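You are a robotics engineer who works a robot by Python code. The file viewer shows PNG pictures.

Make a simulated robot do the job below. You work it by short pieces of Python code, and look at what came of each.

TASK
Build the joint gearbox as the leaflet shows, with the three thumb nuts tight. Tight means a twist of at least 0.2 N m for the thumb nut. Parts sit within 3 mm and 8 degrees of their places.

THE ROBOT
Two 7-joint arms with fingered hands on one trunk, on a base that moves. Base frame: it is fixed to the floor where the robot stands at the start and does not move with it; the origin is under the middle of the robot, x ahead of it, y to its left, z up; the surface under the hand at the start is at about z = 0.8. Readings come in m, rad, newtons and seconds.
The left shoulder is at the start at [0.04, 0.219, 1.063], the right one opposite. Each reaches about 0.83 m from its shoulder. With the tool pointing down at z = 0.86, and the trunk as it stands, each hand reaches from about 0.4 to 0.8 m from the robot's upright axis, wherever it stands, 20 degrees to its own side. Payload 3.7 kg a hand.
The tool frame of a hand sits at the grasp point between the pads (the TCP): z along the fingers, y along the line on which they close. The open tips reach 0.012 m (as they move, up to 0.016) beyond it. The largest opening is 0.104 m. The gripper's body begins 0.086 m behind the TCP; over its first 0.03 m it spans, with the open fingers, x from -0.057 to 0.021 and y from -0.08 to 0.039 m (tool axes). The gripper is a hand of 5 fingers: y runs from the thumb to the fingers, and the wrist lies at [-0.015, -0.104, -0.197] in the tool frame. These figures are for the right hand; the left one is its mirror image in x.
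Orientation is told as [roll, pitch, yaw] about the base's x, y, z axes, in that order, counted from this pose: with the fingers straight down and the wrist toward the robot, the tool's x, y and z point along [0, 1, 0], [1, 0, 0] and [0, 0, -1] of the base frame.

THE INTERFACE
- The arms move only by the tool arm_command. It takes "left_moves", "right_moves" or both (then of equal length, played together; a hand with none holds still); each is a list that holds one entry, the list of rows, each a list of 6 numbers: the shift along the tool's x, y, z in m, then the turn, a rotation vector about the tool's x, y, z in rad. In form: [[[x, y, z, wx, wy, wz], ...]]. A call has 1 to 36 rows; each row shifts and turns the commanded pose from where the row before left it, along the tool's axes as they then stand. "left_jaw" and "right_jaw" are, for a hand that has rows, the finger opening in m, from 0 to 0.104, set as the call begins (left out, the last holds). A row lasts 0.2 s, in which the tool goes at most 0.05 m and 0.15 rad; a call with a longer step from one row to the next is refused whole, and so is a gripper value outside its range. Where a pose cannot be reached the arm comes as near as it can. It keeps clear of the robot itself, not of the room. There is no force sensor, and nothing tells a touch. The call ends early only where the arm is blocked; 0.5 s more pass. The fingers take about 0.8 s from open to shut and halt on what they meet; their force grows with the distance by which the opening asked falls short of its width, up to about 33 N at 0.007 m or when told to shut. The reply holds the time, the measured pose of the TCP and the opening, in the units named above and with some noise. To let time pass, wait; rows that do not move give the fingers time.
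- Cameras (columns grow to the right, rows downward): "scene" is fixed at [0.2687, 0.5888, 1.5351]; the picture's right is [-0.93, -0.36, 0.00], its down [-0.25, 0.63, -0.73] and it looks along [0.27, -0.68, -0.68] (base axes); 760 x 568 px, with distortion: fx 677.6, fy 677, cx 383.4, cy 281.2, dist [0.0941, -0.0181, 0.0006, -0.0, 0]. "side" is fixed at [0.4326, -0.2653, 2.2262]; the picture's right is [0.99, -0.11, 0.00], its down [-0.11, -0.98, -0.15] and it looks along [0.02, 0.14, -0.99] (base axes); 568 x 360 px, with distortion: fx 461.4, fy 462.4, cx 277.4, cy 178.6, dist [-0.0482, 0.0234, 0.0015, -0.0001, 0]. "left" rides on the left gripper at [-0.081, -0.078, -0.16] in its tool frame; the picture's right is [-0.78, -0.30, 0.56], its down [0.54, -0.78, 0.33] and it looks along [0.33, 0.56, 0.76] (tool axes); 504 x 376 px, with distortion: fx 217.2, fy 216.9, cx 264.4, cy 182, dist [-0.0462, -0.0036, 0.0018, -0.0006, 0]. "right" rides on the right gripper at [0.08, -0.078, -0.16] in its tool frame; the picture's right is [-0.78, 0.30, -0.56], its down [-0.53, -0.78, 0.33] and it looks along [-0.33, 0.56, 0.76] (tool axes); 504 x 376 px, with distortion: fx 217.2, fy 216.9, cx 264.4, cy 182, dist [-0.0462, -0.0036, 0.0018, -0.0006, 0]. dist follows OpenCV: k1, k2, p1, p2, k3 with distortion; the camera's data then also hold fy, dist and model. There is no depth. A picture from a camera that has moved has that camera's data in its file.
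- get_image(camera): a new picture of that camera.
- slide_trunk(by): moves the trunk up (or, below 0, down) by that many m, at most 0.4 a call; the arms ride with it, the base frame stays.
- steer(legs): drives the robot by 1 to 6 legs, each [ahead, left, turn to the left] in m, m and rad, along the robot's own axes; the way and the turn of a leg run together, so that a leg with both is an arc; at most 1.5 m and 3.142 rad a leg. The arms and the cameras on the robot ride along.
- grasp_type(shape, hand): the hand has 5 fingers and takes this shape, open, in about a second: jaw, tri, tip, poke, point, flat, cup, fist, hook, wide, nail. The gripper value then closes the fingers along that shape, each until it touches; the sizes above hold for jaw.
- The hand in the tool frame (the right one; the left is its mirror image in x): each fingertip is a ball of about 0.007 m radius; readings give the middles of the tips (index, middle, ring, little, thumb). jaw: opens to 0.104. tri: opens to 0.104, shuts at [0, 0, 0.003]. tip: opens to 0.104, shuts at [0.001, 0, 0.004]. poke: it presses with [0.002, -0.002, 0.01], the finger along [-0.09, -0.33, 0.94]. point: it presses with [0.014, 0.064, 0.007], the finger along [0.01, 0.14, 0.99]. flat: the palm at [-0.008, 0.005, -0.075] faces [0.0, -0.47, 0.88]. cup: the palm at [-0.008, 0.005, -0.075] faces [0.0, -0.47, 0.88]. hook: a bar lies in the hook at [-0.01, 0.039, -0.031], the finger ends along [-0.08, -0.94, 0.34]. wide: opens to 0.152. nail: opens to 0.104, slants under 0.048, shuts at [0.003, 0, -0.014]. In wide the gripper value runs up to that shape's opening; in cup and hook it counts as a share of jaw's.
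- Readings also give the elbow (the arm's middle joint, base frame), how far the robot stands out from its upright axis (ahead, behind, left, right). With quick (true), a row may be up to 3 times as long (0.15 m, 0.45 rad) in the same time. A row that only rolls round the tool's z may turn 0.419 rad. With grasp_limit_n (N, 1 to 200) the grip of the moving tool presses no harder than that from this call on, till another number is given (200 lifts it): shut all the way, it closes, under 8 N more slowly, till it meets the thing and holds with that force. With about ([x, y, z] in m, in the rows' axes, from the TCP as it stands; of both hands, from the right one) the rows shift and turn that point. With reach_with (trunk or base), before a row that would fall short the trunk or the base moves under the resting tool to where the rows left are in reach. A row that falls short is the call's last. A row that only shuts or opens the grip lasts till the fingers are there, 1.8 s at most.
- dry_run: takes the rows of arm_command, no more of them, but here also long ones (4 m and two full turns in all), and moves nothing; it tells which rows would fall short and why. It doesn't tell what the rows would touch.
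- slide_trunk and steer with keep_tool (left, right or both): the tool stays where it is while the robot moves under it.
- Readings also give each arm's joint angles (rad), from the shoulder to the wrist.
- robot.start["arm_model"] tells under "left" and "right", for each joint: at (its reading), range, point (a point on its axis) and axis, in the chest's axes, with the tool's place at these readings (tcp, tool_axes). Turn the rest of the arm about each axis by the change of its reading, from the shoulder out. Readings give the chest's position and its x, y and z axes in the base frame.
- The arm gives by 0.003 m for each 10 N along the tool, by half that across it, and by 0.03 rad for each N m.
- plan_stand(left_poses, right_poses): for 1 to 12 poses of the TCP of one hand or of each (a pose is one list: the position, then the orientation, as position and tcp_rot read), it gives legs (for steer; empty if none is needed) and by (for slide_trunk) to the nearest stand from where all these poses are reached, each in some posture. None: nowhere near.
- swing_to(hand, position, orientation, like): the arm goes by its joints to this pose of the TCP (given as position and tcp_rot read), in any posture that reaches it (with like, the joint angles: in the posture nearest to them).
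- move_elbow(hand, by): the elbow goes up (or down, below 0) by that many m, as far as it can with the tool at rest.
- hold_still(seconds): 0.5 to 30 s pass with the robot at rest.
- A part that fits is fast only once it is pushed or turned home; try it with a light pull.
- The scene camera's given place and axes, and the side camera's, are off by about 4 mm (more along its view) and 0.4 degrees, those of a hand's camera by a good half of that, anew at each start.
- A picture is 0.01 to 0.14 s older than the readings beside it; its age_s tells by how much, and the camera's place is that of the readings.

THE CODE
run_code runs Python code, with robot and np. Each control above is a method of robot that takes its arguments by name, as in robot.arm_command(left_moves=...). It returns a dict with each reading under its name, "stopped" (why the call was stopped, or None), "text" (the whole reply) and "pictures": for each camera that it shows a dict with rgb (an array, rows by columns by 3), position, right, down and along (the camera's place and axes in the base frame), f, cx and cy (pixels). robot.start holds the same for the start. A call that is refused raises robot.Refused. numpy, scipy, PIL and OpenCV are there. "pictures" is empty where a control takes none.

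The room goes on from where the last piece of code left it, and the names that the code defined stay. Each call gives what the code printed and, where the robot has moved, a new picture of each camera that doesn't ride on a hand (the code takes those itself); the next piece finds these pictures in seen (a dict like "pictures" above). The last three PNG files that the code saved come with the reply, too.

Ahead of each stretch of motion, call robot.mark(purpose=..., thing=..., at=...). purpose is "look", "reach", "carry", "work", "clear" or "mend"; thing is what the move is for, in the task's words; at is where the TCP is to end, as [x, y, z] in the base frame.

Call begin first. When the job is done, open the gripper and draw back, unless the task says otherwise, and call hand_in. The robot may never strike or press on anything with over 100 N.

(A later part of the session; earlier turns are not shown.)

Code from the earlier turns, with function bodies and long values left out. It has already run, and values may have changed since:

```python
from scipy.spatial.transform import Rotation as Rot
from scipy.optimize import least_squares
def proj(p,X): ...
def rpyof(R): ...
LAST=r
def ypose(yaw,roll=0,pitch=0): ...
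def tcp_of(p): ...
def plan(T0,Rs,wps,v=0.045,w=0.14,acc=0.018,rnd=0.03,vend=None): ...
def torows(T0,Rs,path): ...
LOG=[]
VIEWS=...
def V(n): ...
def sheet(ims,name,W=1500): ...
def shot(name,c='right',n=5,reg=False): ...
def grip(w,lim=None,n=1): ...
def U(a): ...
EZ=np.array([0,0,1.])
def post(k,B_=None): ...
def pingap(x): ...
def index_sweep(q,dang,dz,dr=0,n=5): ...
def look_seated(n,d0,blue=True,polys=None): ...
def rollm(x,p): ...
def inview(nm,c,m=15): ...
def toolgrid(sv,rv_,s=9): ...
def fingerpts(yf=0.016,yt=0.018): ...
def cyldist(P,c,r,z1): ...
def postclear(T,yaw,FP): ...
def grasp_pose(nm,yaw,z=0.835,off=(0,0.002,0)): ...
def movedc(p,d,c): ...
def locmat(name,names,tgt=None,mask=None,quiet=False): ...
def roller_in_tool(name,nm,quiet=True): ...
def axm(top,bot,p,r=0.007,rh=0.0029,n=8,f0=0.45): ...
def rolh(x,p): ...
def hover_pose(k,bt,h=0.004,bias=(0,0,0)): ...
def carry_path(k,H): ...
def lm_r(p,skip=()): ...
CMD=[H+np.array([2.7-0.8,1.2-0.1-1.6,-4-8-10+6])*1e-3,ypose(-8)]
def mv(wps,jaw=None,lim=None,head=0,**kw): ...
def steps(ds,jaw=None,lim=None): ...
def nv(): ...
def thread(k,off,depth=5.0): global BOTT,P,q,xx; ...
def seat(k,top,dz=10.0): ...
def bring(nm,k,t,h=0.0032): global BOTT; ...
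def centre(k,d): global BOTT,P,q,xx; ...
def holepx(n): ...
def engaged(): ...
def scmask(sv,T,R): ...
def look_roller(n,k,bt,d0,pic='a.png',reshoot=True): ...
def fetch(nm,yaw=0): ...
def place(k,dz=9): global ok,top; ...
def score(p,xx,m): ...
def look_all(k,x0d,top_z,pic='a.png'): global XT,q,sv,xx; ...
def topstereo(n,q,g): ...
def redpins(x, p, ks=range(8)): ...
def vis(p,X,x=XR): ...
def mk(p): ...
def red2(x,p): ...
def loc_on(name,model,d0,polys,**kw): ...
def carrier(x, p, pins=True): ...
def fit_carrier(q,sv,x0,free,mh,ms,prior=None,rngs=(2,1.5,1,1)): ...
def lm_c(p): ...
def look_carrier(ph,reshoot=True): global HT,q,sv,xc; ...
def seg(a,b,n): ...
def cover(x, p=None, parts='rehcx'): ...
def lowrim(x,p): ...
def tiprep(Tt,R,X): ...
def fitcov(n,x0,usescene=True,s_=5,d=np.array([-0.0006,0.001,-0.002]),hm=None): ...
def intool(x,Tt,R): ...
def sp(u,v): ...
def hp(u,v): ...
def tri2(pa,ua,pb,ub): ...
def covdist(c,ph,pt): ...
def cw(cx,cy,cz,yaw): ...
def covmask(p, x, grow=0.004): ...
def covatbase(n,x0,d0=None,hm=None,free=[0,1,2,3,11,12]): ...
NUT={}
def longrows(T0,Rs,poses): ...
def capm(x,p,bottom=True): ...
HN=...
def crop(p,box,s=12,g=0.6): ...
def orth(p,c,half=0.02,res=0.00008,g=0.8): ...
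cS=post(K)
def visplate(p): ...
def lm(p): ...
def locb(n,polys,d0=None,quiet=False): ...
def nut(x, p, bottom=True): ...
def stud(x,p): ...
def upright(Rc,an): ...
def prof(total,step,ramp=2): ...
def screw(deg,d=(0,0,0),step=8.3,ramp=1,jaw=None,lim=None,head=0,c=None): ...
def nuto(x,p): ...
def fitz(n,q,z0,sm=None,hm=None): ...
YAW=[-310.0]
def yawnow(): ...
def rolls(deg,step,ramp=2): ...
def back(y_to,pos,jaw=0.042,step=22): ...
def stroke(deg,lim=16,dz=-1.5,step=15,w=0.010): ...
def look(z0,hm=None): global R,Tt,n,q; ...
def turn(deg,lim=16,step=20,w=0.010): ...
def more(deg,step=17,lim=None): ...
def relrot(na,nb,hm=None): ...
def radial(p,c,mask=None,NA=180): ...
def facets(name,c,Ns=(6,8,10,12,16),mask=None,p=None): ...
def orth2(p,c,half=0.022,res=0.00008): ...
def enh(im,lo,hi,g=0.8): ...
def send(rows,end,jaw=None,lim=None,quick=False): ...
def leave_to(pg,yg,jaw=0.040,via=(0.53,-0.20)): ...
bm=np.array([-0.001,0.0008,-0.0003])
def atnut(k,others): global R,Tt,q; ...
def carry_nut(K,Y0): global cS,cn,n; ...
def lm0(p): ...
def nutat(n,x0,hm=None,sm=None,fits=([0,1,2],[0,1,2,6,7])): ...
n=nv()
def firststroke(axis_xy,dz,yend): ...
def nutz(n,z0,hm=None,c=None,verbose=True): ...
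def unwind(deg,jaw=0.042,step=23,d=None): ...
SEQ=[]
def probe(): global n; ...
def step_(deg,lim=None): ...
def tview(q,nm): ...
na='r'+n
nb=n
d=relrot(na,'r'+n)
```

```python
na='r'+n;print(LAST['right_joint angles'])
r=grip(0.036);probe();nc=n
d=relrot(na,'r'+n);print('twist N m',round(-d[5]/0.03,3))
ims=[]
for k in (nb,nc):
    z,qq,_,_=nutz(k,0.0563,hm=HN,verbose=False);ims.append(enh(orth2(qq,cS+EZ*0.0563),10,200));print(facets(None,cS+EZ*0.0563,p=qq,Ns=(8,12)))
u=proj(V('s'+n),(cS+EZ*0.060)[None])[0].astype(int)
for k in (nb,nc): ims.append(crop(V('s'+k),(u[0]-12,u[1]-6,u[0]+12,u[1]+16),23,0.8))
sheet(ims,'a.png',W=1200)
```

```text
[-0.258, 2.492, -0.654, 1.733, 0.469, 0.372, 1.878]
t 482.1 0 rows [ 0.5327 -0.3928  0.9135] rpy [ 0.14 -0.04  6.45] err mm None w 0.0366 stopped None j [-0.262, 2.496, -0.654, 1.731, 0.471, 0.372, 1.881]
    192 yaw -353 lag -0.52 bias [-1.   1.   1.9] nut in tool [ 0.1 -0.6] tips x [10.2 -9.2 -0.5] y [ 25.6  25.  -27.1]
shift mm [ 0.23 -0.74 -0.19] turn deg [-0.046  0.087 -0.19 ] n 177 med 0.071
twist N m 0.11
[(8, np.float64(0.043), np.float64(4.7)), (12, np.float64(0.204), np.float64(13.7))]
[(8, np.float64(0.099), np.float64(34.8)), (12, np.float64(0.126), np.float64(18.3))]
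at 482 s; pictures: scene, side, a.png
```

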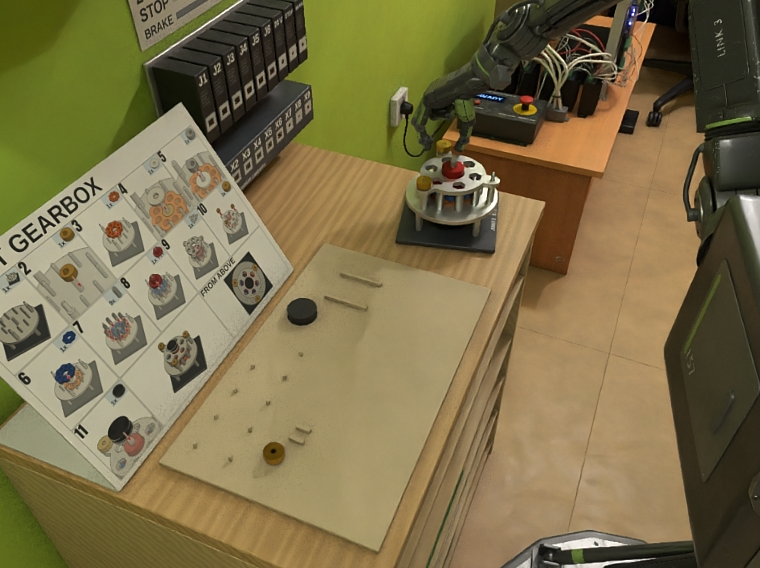

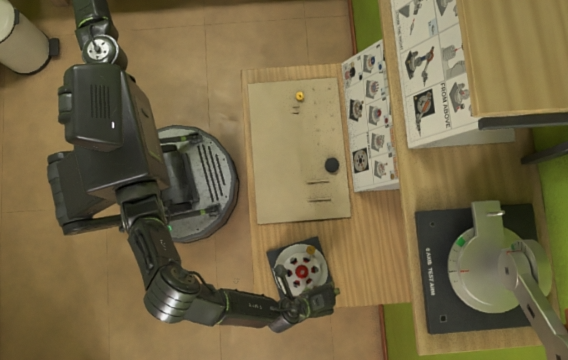

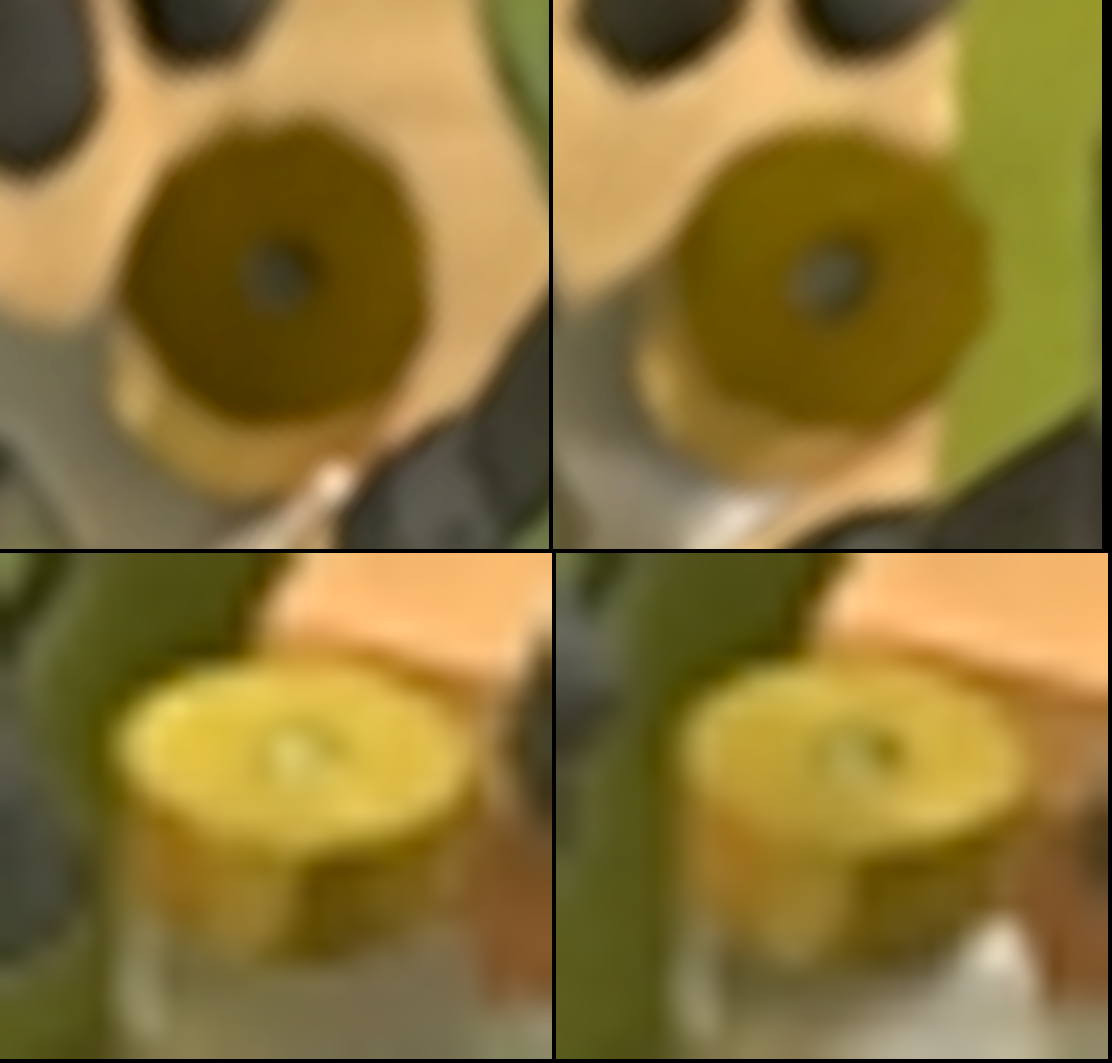

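```python
def unwind0(deg):
    y=YAW[0]+deg
    r=send([[0,0,0,0,0,-k[5]] for k in rolls(deg,23,1)],(CMD[0],ypose(y)));YAW[0]=y
unwind0(84)
turn(60,lim=33,step=20,w=0.0);probe();na='r'+n;print(LAST['right_joint angles'])
r=grip(0.036);probe();nd=n
d=relrot(na,'r'+n);print('twist N m',round(-d[5]/0.03,3))
ims=[]
for k in (nb,nc,nd):
    z,qq,_,_=nutz(k,0.0563,hm=HN,verbose=False);ims.append(enh(orth2(qq,cS+EZ*0.0563),10,200));print(facets(None,cS+EZ*0.0563,p=qq,Ns=(8,12)))
for k in (nb,nc,nd): ims.append(crop(V('s'+k),(u[0]-12,u[1]-6,u[0]+12,u[1]+16),23,0.8))
sheet(ims+[tview(SEQ[-2][2],SEQ[-2][0])],'a.png',W=1700)
```

```text
t 483.6 5 rows [ 0.5338 -0.3936  0.9129] rpy [-0.1  -0.1  90.84] err mm [0.6 0.8 1.7] w 0.0365 stopped None j [-0.761, 2.218, -0.093, 0.906, 0.009, 1.566, 1.03]
t 485.3 0 rows [ 0.5334 -0.3928  0.9128] rpy [-0.02 -0.15 90.57] err mm None w 0.0145 stopped None j [-0.761, 2.218, -0.093, 0.904, 0.012, 1.564, 1.035]
t 486.6 4 rows [ 0.5378 -0.3897  0.9133] rpy [ 0.23  0.03 30.66] err mm [4.6 4.7 2.1] w 0.0034 stopped None j [-0.262, 2.337, -0.567, 1.531, 0.241, 0.691, 1.703]
    193 yaw -329 lag -0.26 bias [4.6 4.8 2.1] nut in tool [-0.2 -7.1] tips x [  7.1  -6.5 -10.5] y [ 6.5 10.5  6.5]
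[-0.262, 2.337, -0.567, 1.531, 0.241, 0.691, 1.703]
t 488.5 0 rows [ 0.5327 -0.3937  0.9116] rpy [ 0.12  0.3  30.73] err mm None w 0.0372 stopped None j [-0.258, 2.339, -0.576, 1.534, 0.236, 0.693, 1.7]
    194 yaw -329 lag -0.23 bias [-1.2  1.1  1.2] nut in tool [ 0.2 -0. ] tips x [ 7.6 -9.3  0.1] y [ 25.9  25.9 -25.9]
shift mm [-6.02 -3.75 -0.35] turn deg [-0.343  0.249 -0.072] n 192 med 0.093
twist N m 0.042
[(8, np.float64(0.043), np.float64(4.7)), (12, np.float64(0.204), np.float64(13.7))]
[(8, np.float64(0.099), np.float64(34.8)), (12, np.float64(0.126), np.float64(18.3))]
[(8, np.float64(0.083), np.float64(38.8)), (12, np.float64(0.142), np.float64(11.4))]
at 488 s; pictures: scene, side, a.png
```

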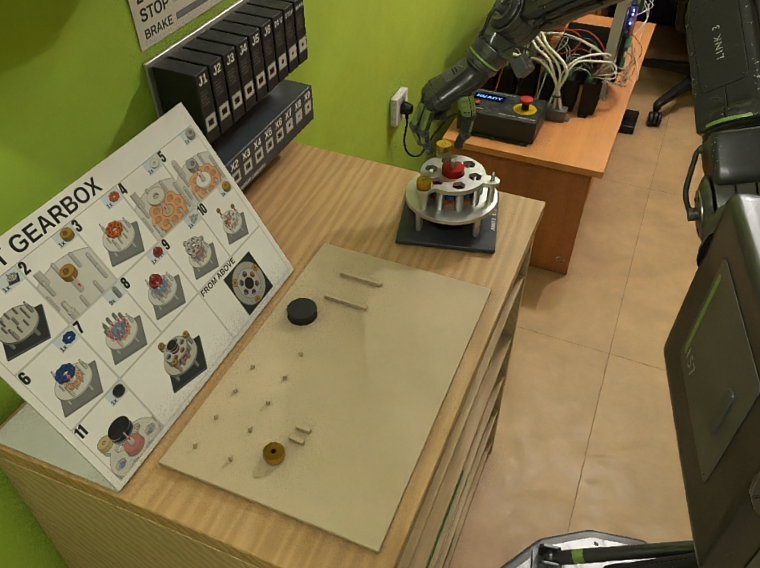

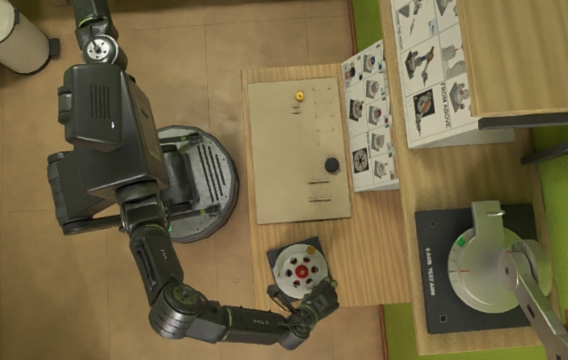

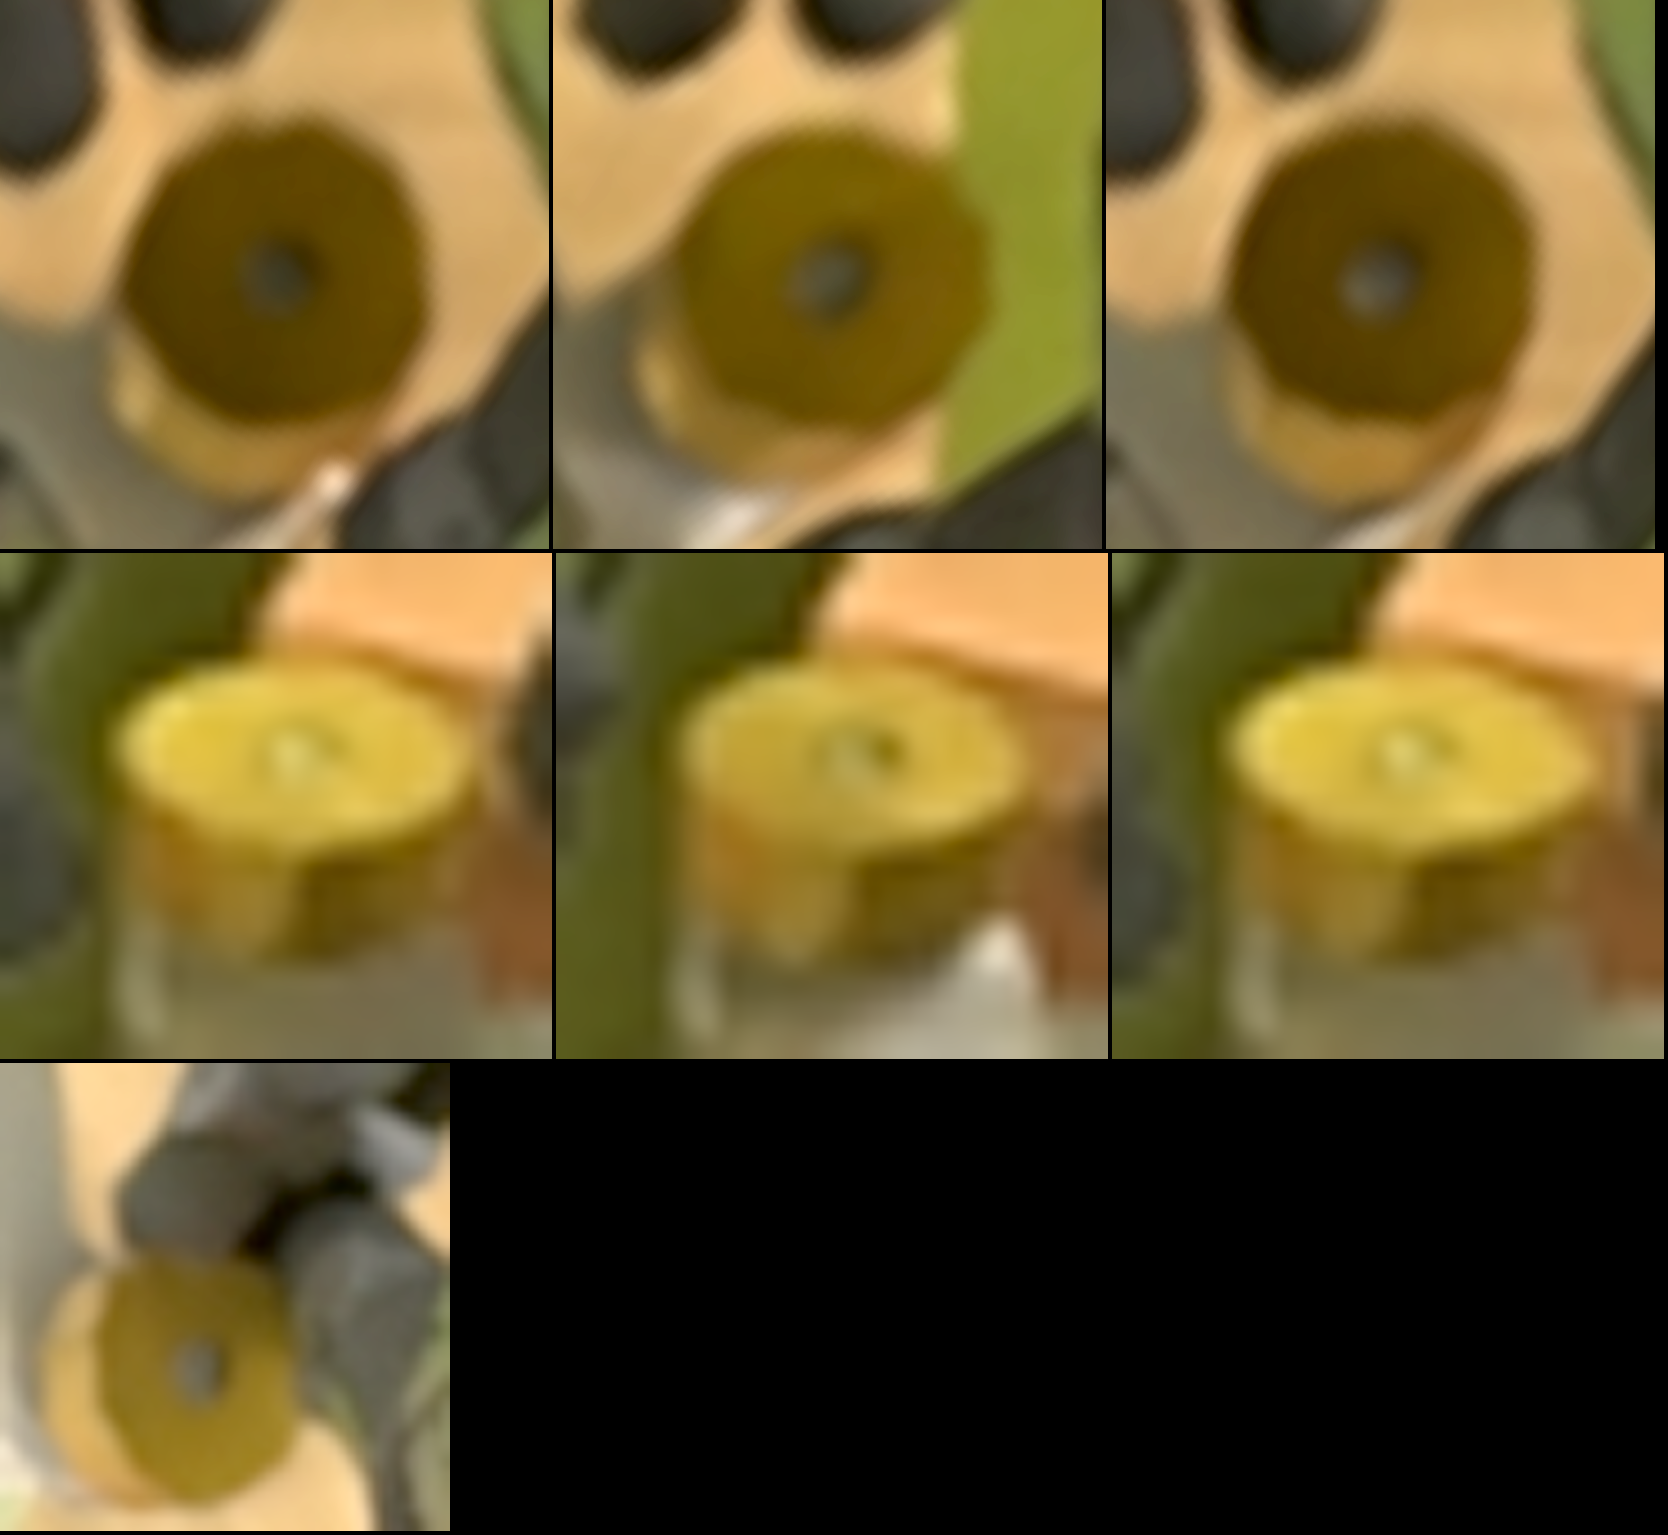

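```python
import inspect
n=nv();shot('s'+n,'scene',6);s=V('s'+n)
from PIL import Image
Image.fromarray(np.clip(s['rgb'],0,255).astype(np.uint8)).resize((1520,1136),Image.LANCZOS).save('a.png');print(n)
```

```text
195
at 488 s; pictures: a.png
```

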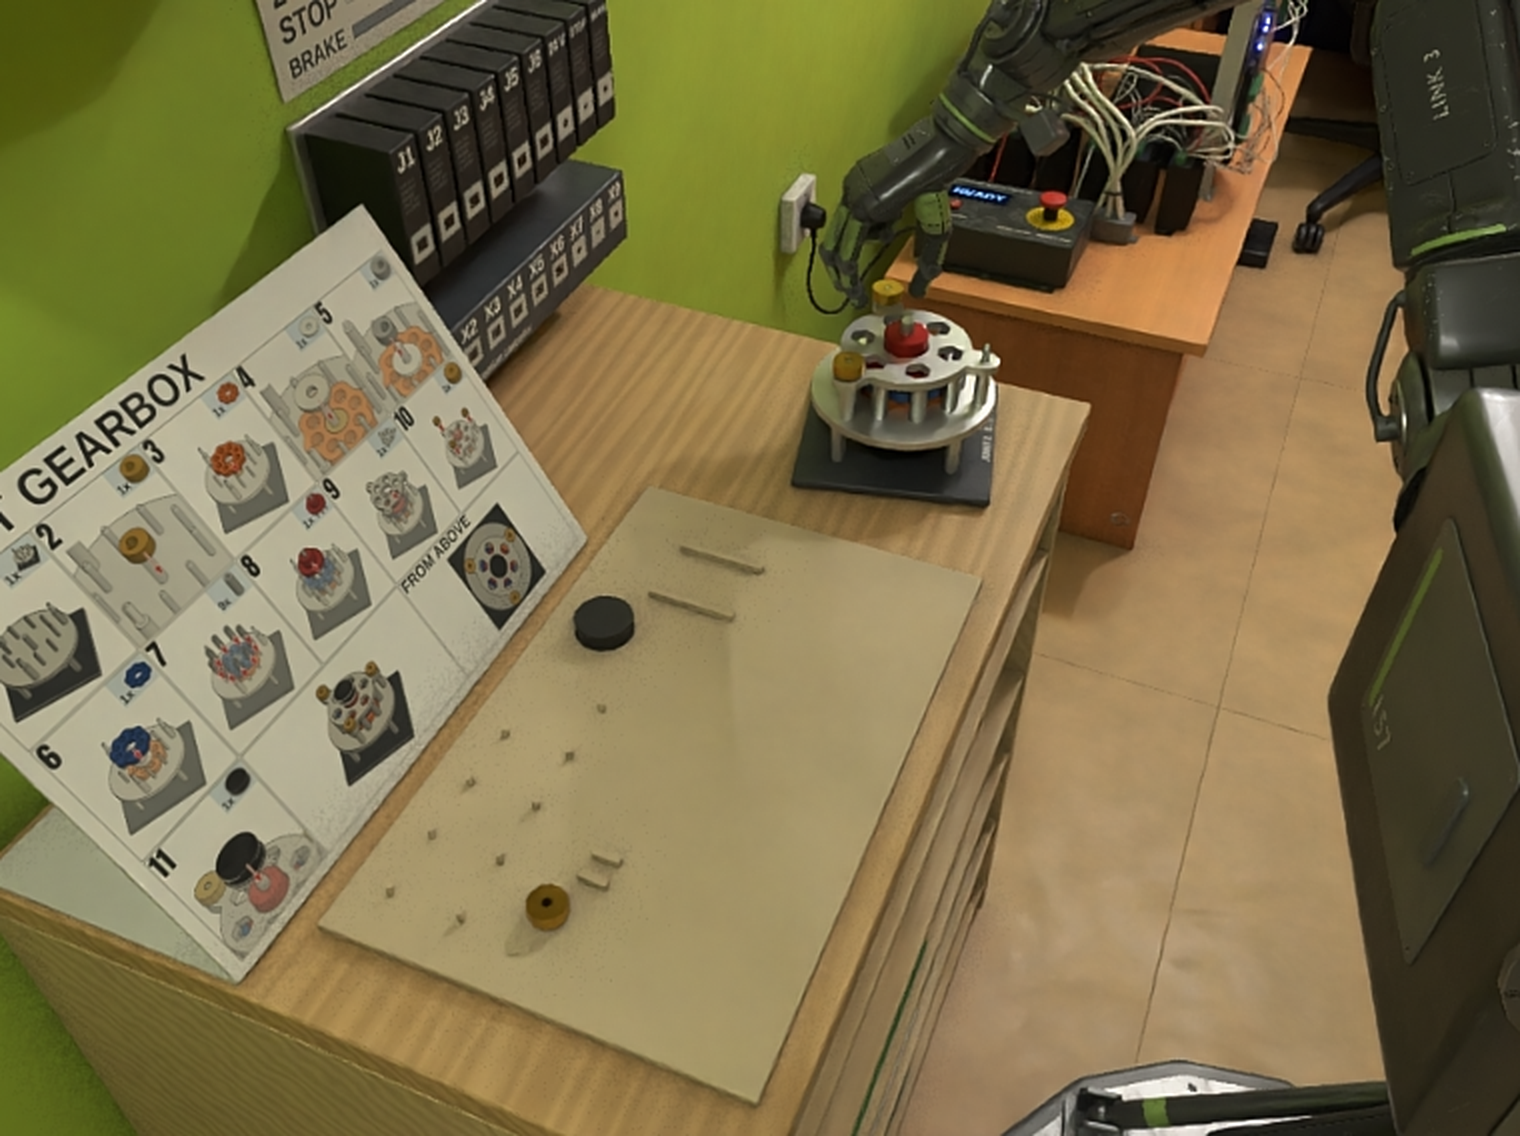

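```python
pg=NUT[1][:3]-ypose(0)@np.array([0.0003,0.0015,-0.0012])-bm
robot.mark(purpose='reach',thing='thumb nut',at=[float(v) for v in pg])
r=leave_to(pg,0)
n=nv();shot('r'+n,'right',5);shot('s'+n,'scene',6)
print(r['right_fingertips'],r.get('right_joints'))
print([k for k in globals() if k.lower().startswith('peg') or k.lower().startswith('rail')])
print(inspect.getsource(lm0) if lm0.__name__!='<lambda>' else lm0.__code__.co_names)
sheet([crop(V('r'+n),(0,0,504,376),3,0.8)],'b.png')
```

```text
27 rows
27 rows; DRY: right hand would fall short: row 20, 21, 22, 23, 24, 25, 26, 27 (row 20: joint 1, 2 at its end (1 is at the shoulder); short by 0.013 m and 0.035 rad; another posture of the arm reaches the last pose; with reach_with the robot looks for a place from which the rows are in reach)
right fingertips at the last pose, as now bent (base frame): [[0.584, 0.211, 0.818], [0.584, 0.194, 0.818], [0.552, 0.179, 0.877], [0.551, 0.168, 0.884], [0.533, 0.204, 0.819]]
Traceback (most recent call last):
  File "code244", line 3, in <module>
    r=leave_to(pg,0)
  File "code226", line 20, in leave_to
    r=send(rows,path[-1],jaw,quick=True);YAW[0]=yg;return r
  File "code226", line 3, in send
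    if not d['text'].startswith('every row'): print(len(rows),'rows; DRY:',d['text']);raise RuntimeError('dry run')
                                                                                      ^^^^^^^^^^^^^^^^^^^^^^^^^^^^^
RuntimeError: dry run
at 488 s; pictures: scene, side
```

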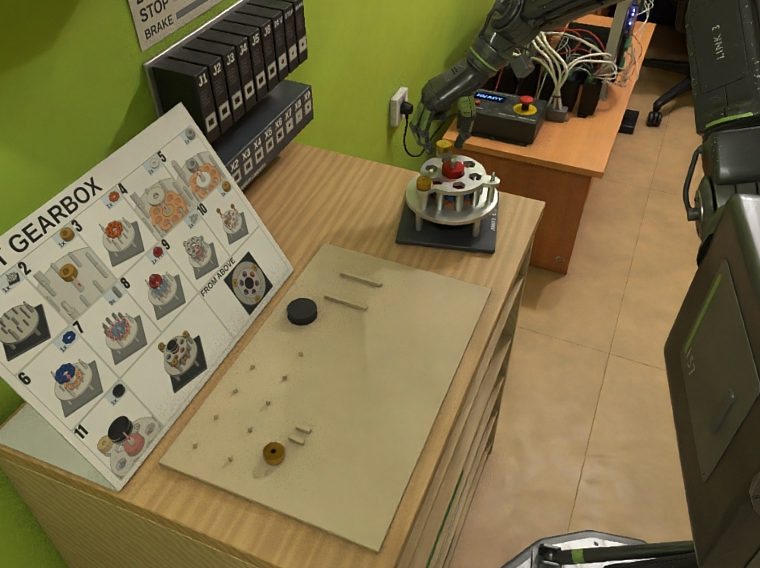

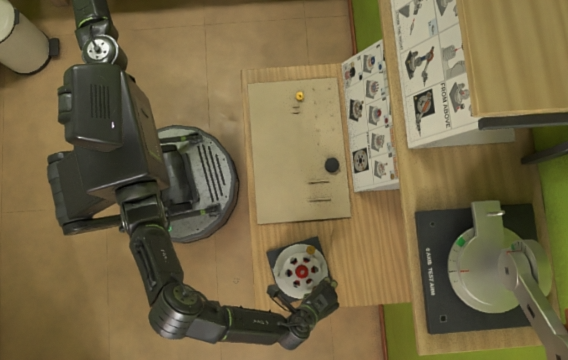

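```python
print({k:v for k,v in LAST.items() if 'joint' in k or 'elbow' in k or 'chest' in k})
print([ (j['range']) for j in robot.start['arm_model']['right']['joints']] if 'joints' in robot.start['arm_model']['right'] else robot.start['arm_model']['right'])
def leave_path(pg,yg,via=(0.53,-0.20),y1=-75,zt=0.955,ym=None,mid=None,pw=2,st=21):
    y0=YAW[0];P0=CMD[0].copy();path=[(P0+EZ*0.008,ypose(y0+2)),(P0+EZ*0.024,ypose(y0+10))]
    k=int(np.ceil((y1-y0-10)/st-0.7));ys=(y0+10)+(y1-y0-10)*np.cumsum([0.7]+[1]*k)/(0.7+k)
    for i,y in enumerate(ys):
        f=((i+1)/len(ys))**pw;path.append((np.r_[P0[:2]*(1-f)+np.array(via)*f,zt if i else 0.95],ypose(y)))
    Pl,Rl=path[-1];top=np.r_[pg[:2],0.90]
    mid=np.r_[0.45*Pl[:2]+0.55*pg[:2],0.945] if mid is None else np.array(mid)
    path+=plan(Pl,Rl,[(mid,ypose(yg-12 if ym is None else ym)),(top,ypose(yg)),(pg,ypose(yg))],v=0.045,w=0.3,acc=0.018,vend=0.005,rnd=0.05)
    return path
for via,y1,yg,ym in [((0.53,-0.20),-75,20,10),((0.53,-0.20),-30,0,0),((0.53,-0.20),-30,25,20),((0.53,-0.28),-20,20,15),((0.50,-0.28),-20,40,30),((0.56,-0.28),-40,10,0),((0.53,-0.30),0,30,30)]:
    pg_=NUT[1][:3]-ypose(yg)@np.array([0.0003,0.0015,-0.0012])-bm
    path=leave_path(pg_,yg,via,y1,ym=ym);rows=torows(CMD[0],CMD[1],path)
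    d=robot.dry_run(right_moves=[rows]);print(via,y1,yg,ym,len(rows),d['text'][:230].replace('\n',' '))
```

```text
{'left_joint angles': [1.571, 1.644, -1.171, 2.173, 1.278, -1.52, 0.927], 'left_elbow': [-0.0282, 0.6004, 1.0701], 'right_joint angles': [-0.258, 2.339, -0.576, 1.534, 0.236, 0.693, 1.7], 'right_elbow': [0.2177, -0.3663, 1.2662], "right joints allow a turn about the tool's z of": [0.698, -5.76], 'chest position': [0.03, 0.0632, 1.0622], 'chest axes': [[0.985, 0.1727, 0.0], [-0.1727, 0.985, 0.0002], [0.0001, -0.0002, 1.0]]}
{'at': [1.65597, 0.8203, -0.86254, 1.7078, -1.91881, 1.87745, -2.44311], 'range': [[-1.15192, 2.96706], [-0.40143, 2.56563], [-2.56563, 2.56563], [0.03491, 2.51327], [-2.86234, 2.86234], [-2.00713, 2.00713], [-3.00197, 3.00197]], 'point': [[0.0377, -0.15, 0.0008], [0.0377, -0.2185, 0.0008], [0.1023, -0.2881, 0.0065], [0.2631, -0.4401, 0.0337], [0.3154, -0.3957, 0.1007], [0.3948, -0.2735, 0.2363], [0.4281, -0.2736, 0.1925]], 'axis': [[0.0, -1.0, 0.0006], [0.0872, -0.0006, -0.9962], [0.6794, -0.7313, 0.0599], [-0.5402, -0.4432, 0.7154], [0.3992, 0.6135, 0.6814], [-0.5123, 0.7656, -0.3892], [0.6045, -0.0006, -0.7966]], 'slides': [False, False, False, False, False, False, False], 'tcp': [0.4999, -0.2587, 0.0394], 'tool_axes': [[0.0, 1.0, -0.0007], [1.0, 0.0, 0.0033], [0.0033, -0.0007, -1.0]]}
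(0.53, -0.2) -75 20 10 27 right hand would fall short: row 21, 22, 23, 24, 25, 26, 27 (row 21: joint 1, 2 at its end (1 is at the shoulder); short by 0.011 m and 0.017 rad; another posture of the arm reaches the last pose; with reach_with the robot looks f
(0.53, -0.2) -30 0 0 30 right hand would fall short: row 8, 24, 25, 26, 27, 28, 29, 30 (row 8: joint 2, 6 at its end (1 is at the shoulder); short by 0.007 m and 0.227 rad; another posture of the arm reaches the last pose; with reach_with the robot looks
(0.53, -0.2) -30 25 20 30 right hand would fall short: row 8, 25, 26, 27, 28, 29, 30 (row 8: joint 2, 6 at its end (1 is at the shoulder); short by 0.007 m and 0.227 rad; another posture of the arm reaches the last pose; with reach_with the robot looks for
(0.53, -0.28) -20 20 15 32 right hand would fall short: row 7, 8, 9, 26, 27, 28, 29, 30, 31, 32 (row 7: joint 6 at its end (1 is at the shoulder); short by 0.001 m and 0.122 rad; another posture of the arm reaches the last pose; with reach_with the robot lo
(0.5, -0.28) -20 40 30 32 right hand would fall short: row 7, 8, 27, 28, 29, 30, 31, 32 (row 7: joint 6 at its end (1 is at the shoulder); short by 0.001 m and 0.052 rad; another posture of the arm reaches the last pose; with reach_with the robot looks for
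(0.56, -0.28) -40 10 0 31 right hand would fall short: row 7, 8, 9, 25, 26, 27, 28, 29, 30, 31 (row 7: joint 6 at its end (1 is at the shoulder); short by 0.002 m and 0.122 rad; another posture of the arm reaches the last pose; with reach_with the robot lo
(0.53, -0.3) 0 30 30 34 right hand would fall short: row 7, 8, 9, 29, 30, 31, 32, 33, 34 (row 7: joint 6 at its end (1 is at the shoulder); short by 0.001 m and 0.122 rad; another posture of the arm reaches the last pose; with reach_with the robot looks
at 488 s; pictures: scene, side
```

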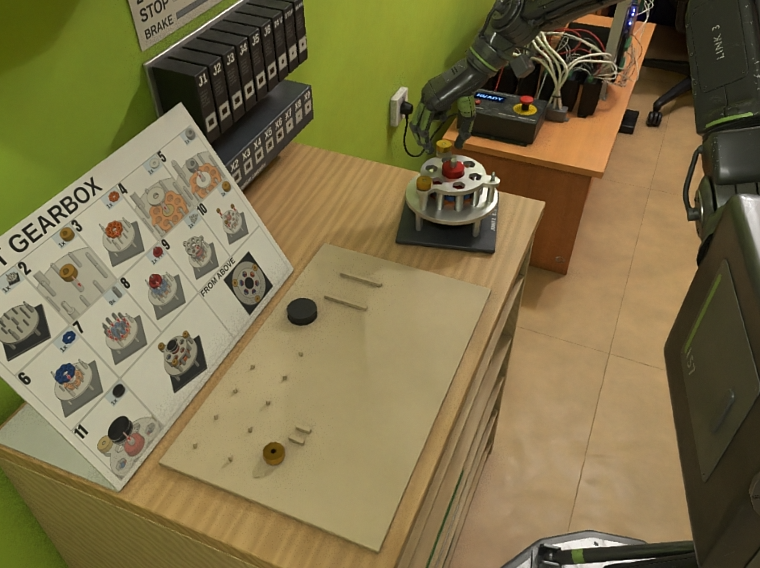

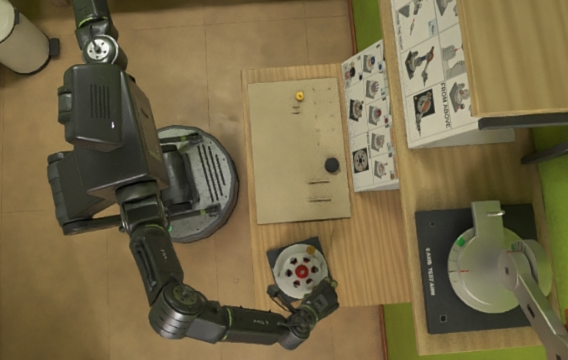

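```python
AM=robot.start['arm_model']['right'];JA=np.array(AM['at']);JP=np.array(AM['point']);JX=np.array(AM['axis']);JR=np.array(AM['range'])
CH=np.array(LAST['chest position']);CR=np.array(LAST['chest axes']).T
def fk(j,pts=False):
    Rm=np.eye(3);t=np.zeros(3);P=[]
    for i in range(7):
        P.append(CH+CR@(Rm@JP[i]+t))
        Ri=Rot.from_rotvec(JX[i]/np.linalg.norm(JX[i])*(j[i]-JA[i])).as_matrix();t=t+Rm@(JP[i]-Ri@JP[i]);Rm=Rm@Ri
    T=CH+CR@(Rm@np.array(AM['tcp'])+t);Rt=CR@Rm@np.array(AM['tool_axes']).T
    return (T,Rt,np.array(P)) if pts else (T,Rt)
j0=np.array(LAST['right_joint angles']);T_,R_,P_=fk(j0,True);print(T_,np.degrees(rpyof(R_)),P_[3])
def ikj(T,Rt,js,j1=None):
    def f(j):
        a,b=fk(j);return np.r_[(a-T)*1e3,Rot.from_matrix(b@Rt.T).as_rotvec()*300,(j-js)*0.05,0 if j1 is None else (j[0]-j1)*100]
    o=least_squares(f,np.clip(js,JR[:,0]+1e-3,JR[:,1]-1e-3),bounds=(JR[:,0],JR[:,1]));return o.x,np.abs(o.fun[:6]).max()
for lab,T,y in [('via',(0.53,-0.2,0.955),-60),('nut top',(0.557,0.2,0.90),0),('nut',(0.557,0.2,0.819),0),('post2 0',post(2)+EZ*0.06,5),('post2 -60',post(2)+EZ*0.06,-60)]:
    js=np.array([0.3,1.95,-0.49,1.81,-1.55,0.75,-2.0]);print(lab)
    for j1 in (-0.3,0,0.3,0.6,0.9,1.2,1.5,1.8):
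        js,e=ikj(np.array(T),ypose(y),js,j1);print('  ',np.round(js,2),round(e,2),np.round(fk(js,True)[2][3],2))
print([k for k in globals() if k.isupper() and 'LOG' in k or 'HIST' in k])
```

```text
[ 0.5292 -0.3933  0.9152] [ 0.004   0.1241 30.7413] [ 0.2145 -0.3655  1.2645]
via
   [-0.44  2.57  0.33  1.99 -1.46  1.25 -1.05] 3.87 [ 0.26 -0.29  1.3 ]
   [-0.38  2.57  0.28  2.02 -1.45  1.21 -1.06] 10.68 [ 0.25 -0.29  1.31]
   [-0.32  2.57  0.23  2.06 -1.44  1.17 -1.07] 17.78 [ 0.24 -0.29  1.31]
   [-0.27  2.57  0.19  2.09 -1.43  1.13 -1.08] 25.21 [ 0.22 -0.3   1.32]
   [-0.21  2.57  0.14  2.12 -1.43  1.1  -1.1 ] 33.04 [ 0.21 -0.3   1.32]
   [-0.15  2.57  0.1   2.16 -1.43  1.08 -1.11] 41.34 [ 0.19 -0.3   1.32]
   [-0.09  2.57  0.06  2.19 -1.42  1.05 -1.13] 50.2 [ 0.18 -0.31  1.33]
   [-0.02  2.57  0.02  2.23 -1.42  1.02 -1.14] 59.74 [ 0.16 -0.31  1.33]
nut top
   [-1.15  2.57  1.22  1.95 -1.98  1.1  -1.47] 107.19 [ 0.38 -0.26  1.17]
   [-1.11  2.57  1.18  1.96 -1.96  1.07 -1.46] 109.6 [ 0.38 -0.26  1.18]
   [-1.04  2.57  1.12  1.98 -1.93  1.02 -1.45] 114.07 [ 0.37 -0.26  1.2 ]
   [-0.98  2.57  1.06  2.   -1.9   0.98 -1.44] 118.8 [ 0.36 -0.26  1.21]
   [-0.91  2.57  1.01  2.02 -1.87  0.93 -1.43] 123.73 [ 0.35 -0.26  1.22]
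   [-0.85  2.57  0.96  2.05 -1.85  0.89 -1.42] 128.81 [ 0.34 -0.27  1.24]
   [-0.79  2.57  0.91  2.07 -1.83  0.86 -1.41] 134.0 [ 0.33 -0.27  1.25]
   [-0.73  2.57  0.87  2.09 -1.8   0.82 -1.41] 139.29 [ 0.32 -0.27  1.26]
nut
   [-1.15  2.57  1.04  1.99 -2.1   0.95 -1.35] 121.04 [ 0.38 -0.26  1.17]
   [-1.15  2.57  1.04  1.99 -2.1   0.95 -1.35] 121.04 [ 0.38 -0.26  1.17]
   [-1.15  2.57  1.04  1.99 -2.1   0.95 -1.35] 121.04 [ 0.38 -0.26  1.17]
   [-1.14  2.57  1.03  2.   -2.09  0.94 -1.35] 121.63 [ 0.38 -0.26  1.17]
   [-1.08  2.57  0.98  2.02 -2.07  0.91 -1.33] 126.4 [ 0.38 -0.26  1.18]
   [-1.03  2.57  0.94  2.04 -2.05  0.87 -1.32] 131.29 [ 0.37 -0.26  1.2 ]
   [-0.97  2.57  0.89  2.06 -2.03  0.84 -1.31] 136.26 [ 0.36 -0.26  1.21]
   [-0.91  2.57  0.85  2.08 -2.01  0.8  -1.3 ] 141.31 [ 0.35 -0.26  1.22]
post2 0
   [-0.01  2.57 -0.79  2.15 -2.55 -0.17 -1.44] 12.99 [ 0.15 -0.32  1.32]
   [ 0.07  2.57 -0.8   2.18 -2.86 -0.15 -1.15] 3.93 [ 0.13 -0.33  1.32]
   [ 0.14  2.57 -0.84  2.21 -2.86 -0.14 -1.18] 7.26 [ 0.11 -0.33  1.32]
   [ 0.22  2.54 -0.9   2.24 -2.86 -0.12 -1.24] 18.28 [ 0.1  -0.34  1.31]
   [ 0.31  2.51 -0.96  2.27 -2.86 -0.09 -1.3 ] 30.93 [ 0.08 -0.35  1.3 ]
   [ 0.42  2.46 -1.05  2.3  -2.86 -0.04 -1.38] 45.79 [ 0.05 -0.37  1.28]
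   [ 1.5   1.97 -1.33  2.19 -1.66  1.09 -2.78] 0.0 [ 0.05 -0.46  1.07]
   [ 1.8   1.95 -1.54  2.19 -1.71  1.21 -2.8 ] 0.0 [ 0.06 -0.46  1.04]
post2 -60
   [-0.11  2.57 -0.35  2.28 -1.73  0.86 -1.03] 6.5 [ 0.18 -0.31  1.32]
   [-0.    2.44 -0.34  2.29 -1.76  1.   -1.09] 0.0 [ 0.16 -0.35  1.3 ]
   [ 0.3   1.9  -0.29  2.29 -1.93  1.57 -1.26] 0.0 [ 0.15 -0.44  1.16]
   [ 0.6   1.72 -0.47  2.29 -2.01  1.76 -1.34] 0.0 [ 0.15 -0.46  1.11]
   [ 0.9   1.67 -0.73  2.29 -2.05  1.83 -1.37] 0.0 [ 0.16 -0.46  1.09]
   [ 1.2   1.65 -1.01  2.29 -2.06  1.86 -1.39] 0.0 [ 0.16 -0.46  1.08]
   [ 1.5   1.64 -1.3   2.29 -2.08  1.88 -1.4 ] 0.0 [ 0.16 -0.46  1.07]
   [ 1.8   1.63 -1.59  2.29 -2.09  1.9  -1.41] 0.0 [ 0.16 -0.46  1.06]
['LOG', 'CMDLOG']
at 488 s; pictures: none, as the robot has not moved
```

```python
for lab,T,y in [('via',(0.53,-0.2,0.955),-60),('nut top',(0.557,0.2,0.90),0),('nut',(0.557,0.2,0.819),0),('post2 0',post(2)+EZ*0.06,5)]:
    js=np.array([1.8,1.8,-1.4,1.8,-1.7,1.3,-2.4]);print(lab)
    for j1 in (2.1,1.8,1.5,1.2,0.9,0.6,0.3,0):
        js,e=ikj(np.array(T),ypose(y),js,j1);print('  ',np.round(js,2),round(e,2),np.round(fk(js,True)[2][3],2))
print(type(LOG),len(LOG));
try:
    for e in LOG[-140::4]:
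        if isinstance(e,dict): print(e.get('right_position',e.get('right_tcp')),e.get('right_joint angles'))
        else: print(str(e)[:200])
except Exception as ex: print(ex)
```

```text
via
   [ 2.1   0.99 -1.93  1.97 -1.84  1.88 -1.09] 0.0 [ 0.31 -0.37  1.15]
   [ 1.85  1.03 -1.62  1.97 -1.95  2.01 -1.14] 2.36 [ 0.32 -0.37  1.11]
   [ 1.71  1.06 -1.47  1.98 -2.02  2.01 -1.19] 11.49 [ 0.32 -0.38  1.09]
   [ 1.52  1.1  -1.27  2.   -2.1   2.01 -1.25] 20.5 [ 0.31 -0.39  1.06]
   [ 1.3   1.13 -1.03  2.04 -2.19  2.01 -1.32] 28.7 [ 0.3  -0.39  1.03]
   [ 1.08  1.14 -0.79  2.08 -2.26  2.01 -1.39] 35.74 [ 0.29 -0.4   1.01]
   [ 0.87  1.15 -0.56  2.14 -2.32  2.01 -1.44] 41.66 [ 0.27 -0.41  0.99]
   [ 0.68  1.14 -0.37  2.19 -2.36  2.01 -1.48] 50.12 [ 0.25 -0.41  0.97]
nut top
   [ 2.1  -0.03 -2.16  1.46 -1.63  1.08 -1.46] 0.0 [ 0.38 -0.07  1.21]
   [ 1.8   0.1  -1.76  1.46 -1.97  1.42 -1.55] 0.0 [ 0.41 -0.1   1.13]
   [ 1.5   0.1  -1.37  1.46 -2.31  1.69 -1.72] 0.0 [ 0.42 -0.1   1.05]
   [ 1.2  -0.03 -0.96  1.46 -2.75  1.89 -2.02] 0.0 [ 0.4  -0.07  0.96]
   [ 1.12 -0.07 -0.87  1.49 -2.86  1.92 -2.1 ] 3.75 [ 0.38 -0.06  0.94]
   [ 1.09 -0.05 -0.85  1.53 -2.86  1.91 -2.11] 8.63 [ 0.38 -0.07  0.93]
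   [ 1.07 -0.03 -0.84  1.56 -2.86  1.91 -2.11] 13.75 [ 0.38 -0.07  0.92]
   [ 1.04 -0.02 -0.82  1.59 -2.86  1.9  -2.12] 19.16 [ 0.38 -0.08  0.91]
nut
   [ 2.1  -0.22 -2.47  1.46 -1.57  0.79 -1.28] 0.0 [ 0.36 -0.02  1.21]
   [ 1.8   0.03 -2.03  1.46 -1.97  1.2  -1.38] 0.0 [ 0.41 -0.08  1.13]
   [ 1.5   0.11 -1.63  1.46 -2.28  1.48 -1.56] 0.0 [ 0.42 -0.11  1.04]
   [ 1.2   0.07 -1.24  1.46 -2.63  1.69 -1.81] 0.0 [ 0.4  -0.1   0.95]
   [ 1.03 -0.   -1.01  1.47 -2.86  1.76 -2.  ] 2.06 [ 0.37 -0.08  0.91]
   [ 1.    0.01 -0.99  1.5  -2.86  1.76 -2.01] 6.81 [ 0.37 -0.09  0.9 ]
   [ 0.98  0.03 -0.96  1.53 -2.86  1.75 -2.03] 11.93 [ 0.37 -0.09  0.9 ]
   [ 0.95  0.04 -0.94  1.55 -2.86  1.75 -2.05] 17.48 [ 0.37 -0.1   0.89]
post2 0
   [ 2.1   1.96 -1.75  2.19 -1.75  1.33 -2.82] 0.0 [ 0.07 -0.46  1.01]
   [ 1.8   1.95 -1.54  2.19 -1.71  1.21 -2.8 ] 0.0 [ 0.06 -0.46  1.04]
   [ 1.5   1.97 -1.33  2.19 -1.66  1.09 -2.78] 0.0 [ 0.05 -0.46  1.07]
   [ 1.2   2.01 -1.14  2.19 -1.61  0.95 -2.77] 0.0 [ 0.05 -0.45  1.11]
   [ 0.9   2.09 -0.97  2.19 -1.53  0.78 -2.77] 0.0 [ 0.05 -0.44  1.16]
   [ 0.6   2.22 -0.84  2.19 -1.4   0.55 -2.81] 0.0 [ 0.06 -0.42  1.22]
   [ 0.31  2.4  -0.79  2.19 -1.11  0.28 -3.  ] 0.96 [ 0.09 -0.38  1.28]
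   [ 0.14  2.51 -0.75  2.22 -1.02  0.12 -3.  ] 8.95 [ 0.12 -0.35  1.31]
<class 'list'> 242
[0.475, -0.3753, 0.9034] [2.405, 1.908, -2.066, 2.054, -1.963, 1.384, -2.667]
[0.5083, -0.3824, 0.9153] [2.34, 1.292, -2.325, 1.805, -1.93, 1.88, -1.042]
[0.653, 0.1777, 0.8383] [1.735, 0.087, -1.958, 1.154, -1.918, 1.086, -1.773]
[0.5323, -0.3641, 0.9019] [2.196, 1.677, -2.023, 1.895, -1.923, 1.203, -2.56]
[0.5442, -0.334, 0.9169] [2.119, 1.588, -1.934, 1.913, -1.916, 1.232, -2.464]
[0.542, -0.3372, 0.9026] [2.091, 1.606, -1.946, 1.922, -1.937, 1.196, -2.457]
[0.5296, -0.3034, 0.918] [2.089, 1.583, -1.897, 2.021, -1.943, 1.276, -2.358]
[0.5315, -0.3044, 0.9023] [2.054, 1.59, -1.915, 2.025, -1.972, 1.23, -2.34]
[0.5302, -0.3058, 0.8999] [2.04, 1.646, -1.909, 2.046, -1.983, 1.15, -2.335]
[0.5013, -0.2888, 0.9175] [2.136, 1.438, -1.983, 2.162, -2.08, 1.672, -1.578]
[0.5639, -0.1114, 0.8894] [1.988, 0.935, -2.007, 2.028, -2.051, 1.401, -1.482]
[0.4963, -0.3348, 0.9162] [2.224, 1.752, -1.958, 2.079, -1.934, 1.326, -2.492]
[0.508, 0.0639, 0.8334] [1.843, 0.644, -2.002, 2.059, -2.166, 1.0, -1.784]
[0.503, 0.0594, 0.8312] [1.85, 0.661, -2.018, 2.086, -2.18, 0.993, -1.778]
[0.5097, -0.3352, 0.9315] [2.278, 1.712, -1.977, 2.011, -1.859, 1.29, -2.683]
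[0.4904, -0.1169, 0.8296] [1.937, 1.243, -2.128, 2.314, -2.265, 1.042, -1.902]
[0.5753, -0.099, 0.8427] [1.881, 0.991, -2.044, 2.005, -2.175, 1.094, -1.77]
[0.5103, -0.3347, 0.917] [2.157, 1.723, -1.922, 2.002, -1.848, 1.227, -2.667]
[0.5565, -0.1726, 0.8214] [1.93, 1.225, -2.152, 2.053, -2.197, 0.984, -1.941]
[0.5245, -0.2812, 0.9287] [2.149, 1.642, -1.93, 2.016, -1.759, 1.121, -2.705]
[0.5319, -0.2769, 0.916] [2.073, 0.716, -2.456, 1.08, -0.918, 2.025, 0.147]
[0.5282, -0.2782, 0.9155] [2.244, 1.593, -2.072, 1.972, -1.719, 1.122, -2.806]
[0.5287, -0.2788, 0.915] [2.271, 1.543, -2.126, 1.754, -1.264, 1.117, 2.697]
[0.5289, -0.2785, 0.9145] [2.244, 1.59, -2.059, 1.965, -1.709, 1.131, -2.817]
[0.5287, -0.2782, 0.9146] [2.264, 1.541, -2.121, 1.752, -1.264, 1.117, 2.7]
[0.5282, -0.2776, 0.9141] [2.175, 1.541, -2.032, 1.749, -1.258, 1.121, 2.695]
[0.5283, -0.2777, 0.9131] [2.147, 1.545, -2.009, 1.754, -1.264, 1.112, 2.695]
[0.5296, -0.3929, 0.9312] [2.314, 1.703, -2.005, 1.759, -1.738, 1.253, -2.927]
[0.5313, -0.3933, 0.9138] [0.288, 1.972, -0.489, 1.817, -1.543, 0.723, -2.628]
[0.5312, -0.3935, 0.9123] [0.312, 1.95, -0.494, 1.815, -1.566, 0.747, -2.621]
[0.5295, -0.3924, 0.9135] [-0.284, 2.395, -0.623, 1.566, 0.379, 0.663, 1.641]
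[0.5331, -0.3936, 0.9122] [-1.066, 2.405, 0.274, 0.721, -0.686, 1.986, -0.136]
[0.5306, -0.3925, 0.9134] [-0.627, 2.293, -0.37, 1.082, 0.243, 1.361, 1.122]
[0.5323, -0.3912, 0.9138] [-0.302, 2.389, -0.609, 1.538, 0.375, 0.71, 1.6]
[0.5321, -0.3921, 0.9117] [-0.761, 2.218, -0.093, 0.906, 0.009, 1.566, 1.03]
at 488 s; pictures: none, as the robot has not moved
```

```python
jg,e=ikj(np.r_[pg[:2],0.90],ypose(0),np.array([1.8,0.1,-1.76,1.46,-1.97,1.42,-1.55]),1.85);print(jg,e)
for T,y in [((0.53,-0.22,0.955),-45),((0.53,-0.26,0.955),-40),((0.53,-0.30,0.955),-20)]:
  for j1 in (-0.4,0,0.3):
    js,e=ikj(np.array(T),ypose(y),np.array([0.,1.9,0.,1.9,-1.7,1.3,-1.8]),j1)
    print(T,y,np.round(js,2),round(e,1))
    out=[]
    for f in np.linspace(0,1,9)[1:-1]:
        a,b,P=fk(js+(jg-js)*f,True);out.append((*np.round(a,2),int(np.degrees(np.arccos(-b[2,2])))))
    print('    ',[tuple(float(v) for v in o) for o in out])
```

```text
[ 1.85    0.0838 -1.8256  1.4593 -1.9197  1.3678 -1.5251] 1.0291830720987605e-06
(0.53, -0.22, 0.955) -45 [-0.4   2.38  0.34  2.05 -1.65  1.22 -1.27] 0.0
     [(0.52, -0.32, 0.95, 11.0), (0.52, -0.35, 0.9, 24.0), (0.53, -0.3, 0.83, 36.0), (0.56, -0.19, 0.8, 45.0), (0.57, -0.06, 0.8, 47.0), (0.57, 0.06, 0.82, 40.0), (0.56, 0.15, 0.86, 24.0)]
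(0.53, -0.22, 0.955) -45 [-0.28  2.57  0.12  2.08 -1.53  0.98 -1.28] 8.0
     [(0.52, -0.32, 0.97, 14.0), (0.51, -0.36, 0.92, 26.0), (0.53, -0.31, 0.85, 38.0), (0.56, -0.21, 0.8, 46.0), (0.58, -0.08, 0.8, 48.0), (0.57, 0.05, 0.82, 40.0), (0.56, 0.14, 0.86, 24.0)]
(0.53, -0.22, 0.955) -45 [-0.22  2.57  0.07  2.11 -1.53  0.95 -1.29] 15.6
     [(0.51, -0.32, 0.97, 15.0), (0.51, -0.35, 0.92, 28.0), (0.53, -0.3, 0.85, 39.0), (0.56, -0.2, 0.81, 46.0), (0.58, -0.07, 0.8, 48.0), (0.57, 0.05, 0.83, 40.0), (0.56, 0.14, 0.86, 23.0)]
(0.53, -0.26, 0.955) -40 [-0.4   2.07  0.45  2.05 -1.82  1.38 -1.49] 0.0
     [(0.52, -0.32, 0.92, 11.0), (0.52, -0.32, 0.87, 25.0), (0.54, -0.25, 0.81, 37.0), (0.56, -0.14, 0.79, 44.0), (0.57, -0.02, 0.8, 45.0), (0.56, 0.09, 0.83, 38.0), (0.55, 0.17, 0.86, 22.0)]
(0.53, -0.26, 0.955) -40 [-0.2   2.47  0.    2.07 -1.6   0.91 -1.44] 6.6
     [(0.52, -0.34, 0.95, 13.0), (0.52, -0.35, 0.89, 26.0), (0.53, -0.3, 0.83, 37.0), (0.56, -0.19, 0.79, 45.0), (0.58, -0.06, 0.8, 46.0), (0.57, 0.06, 0.82, 38.0), (0.56, 0.15, 0.86, 22.0)]
(0.53, -0.26, 0.955) -40 [-0.13  2.38  0.    2.11 -1.65  0.98 -1.46] 15.8
     [(0.51, -0.33, 0.94, 15.0), (0.52, -0.33, 0.89, 27.0), (0.54, -0.27, 0.83, 38.0), (0.56, -0.16, 0.8, 45.0), (0.58, -0.04, 0.81, 45.0), (0.57, 0.07, 0.83, 37.0), (0.56, 0.15, 0.86, 21.0)]
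(0.53, -0.3, 0.955) -20 [-0.4   1.69  0.63  2.02 -1.93  1.4  -2.09] 0.0
     [(0.52, -0.32, 0.9, 13.0), (0.53, -0.28, 0.85, 27.0), (0.55, -0.19, 0.81, 39.0), (0.57, -0.07, 0.81, 45.0), (0.56, 0.05, 0.83, 44.0), (0.54, 0.13, 0.85, 36.0), (0.54, 0.19, 0.87, 20.0)]
(0.53, -0.3, 0.955) -20 [-0.01  2.03  0.    2.02 -1.76  1.03 -1.99] 0.6
     [(0.53, -0.32, 0.91, 13.0), (0.54, -0.28, 0.86, 26.0), (0.56, -0.2, 0.82, 36.0), (0.57, -0.1, 0.81, 41.0), (0.57, 0.01, 0.82, 40.0), (0.56, 0.1, 0.84, 33.0), (0.55, 0.16, 0.87, 19.0)]
(0.53, -0.3, 0.955) -20 [ 0.32  1.52  0.    2.07 -2.    1.49 -2.17] 10.9
     [(0.54, -0.26, 0.91, 13.0), (0.56, -0.19, 0.87, 24.0), (0.57, -0.1, 0.86, 30.0), (0.57, -0.01, 0.86, 33.0), (0.56, 0.07, 0.87, 30.0), (0.55, 0.14, 0.88, 24.0), (0.54, 0.18, 0.88, 13.0)]
at 488 s; pictures: none, as the robot has not moved
```

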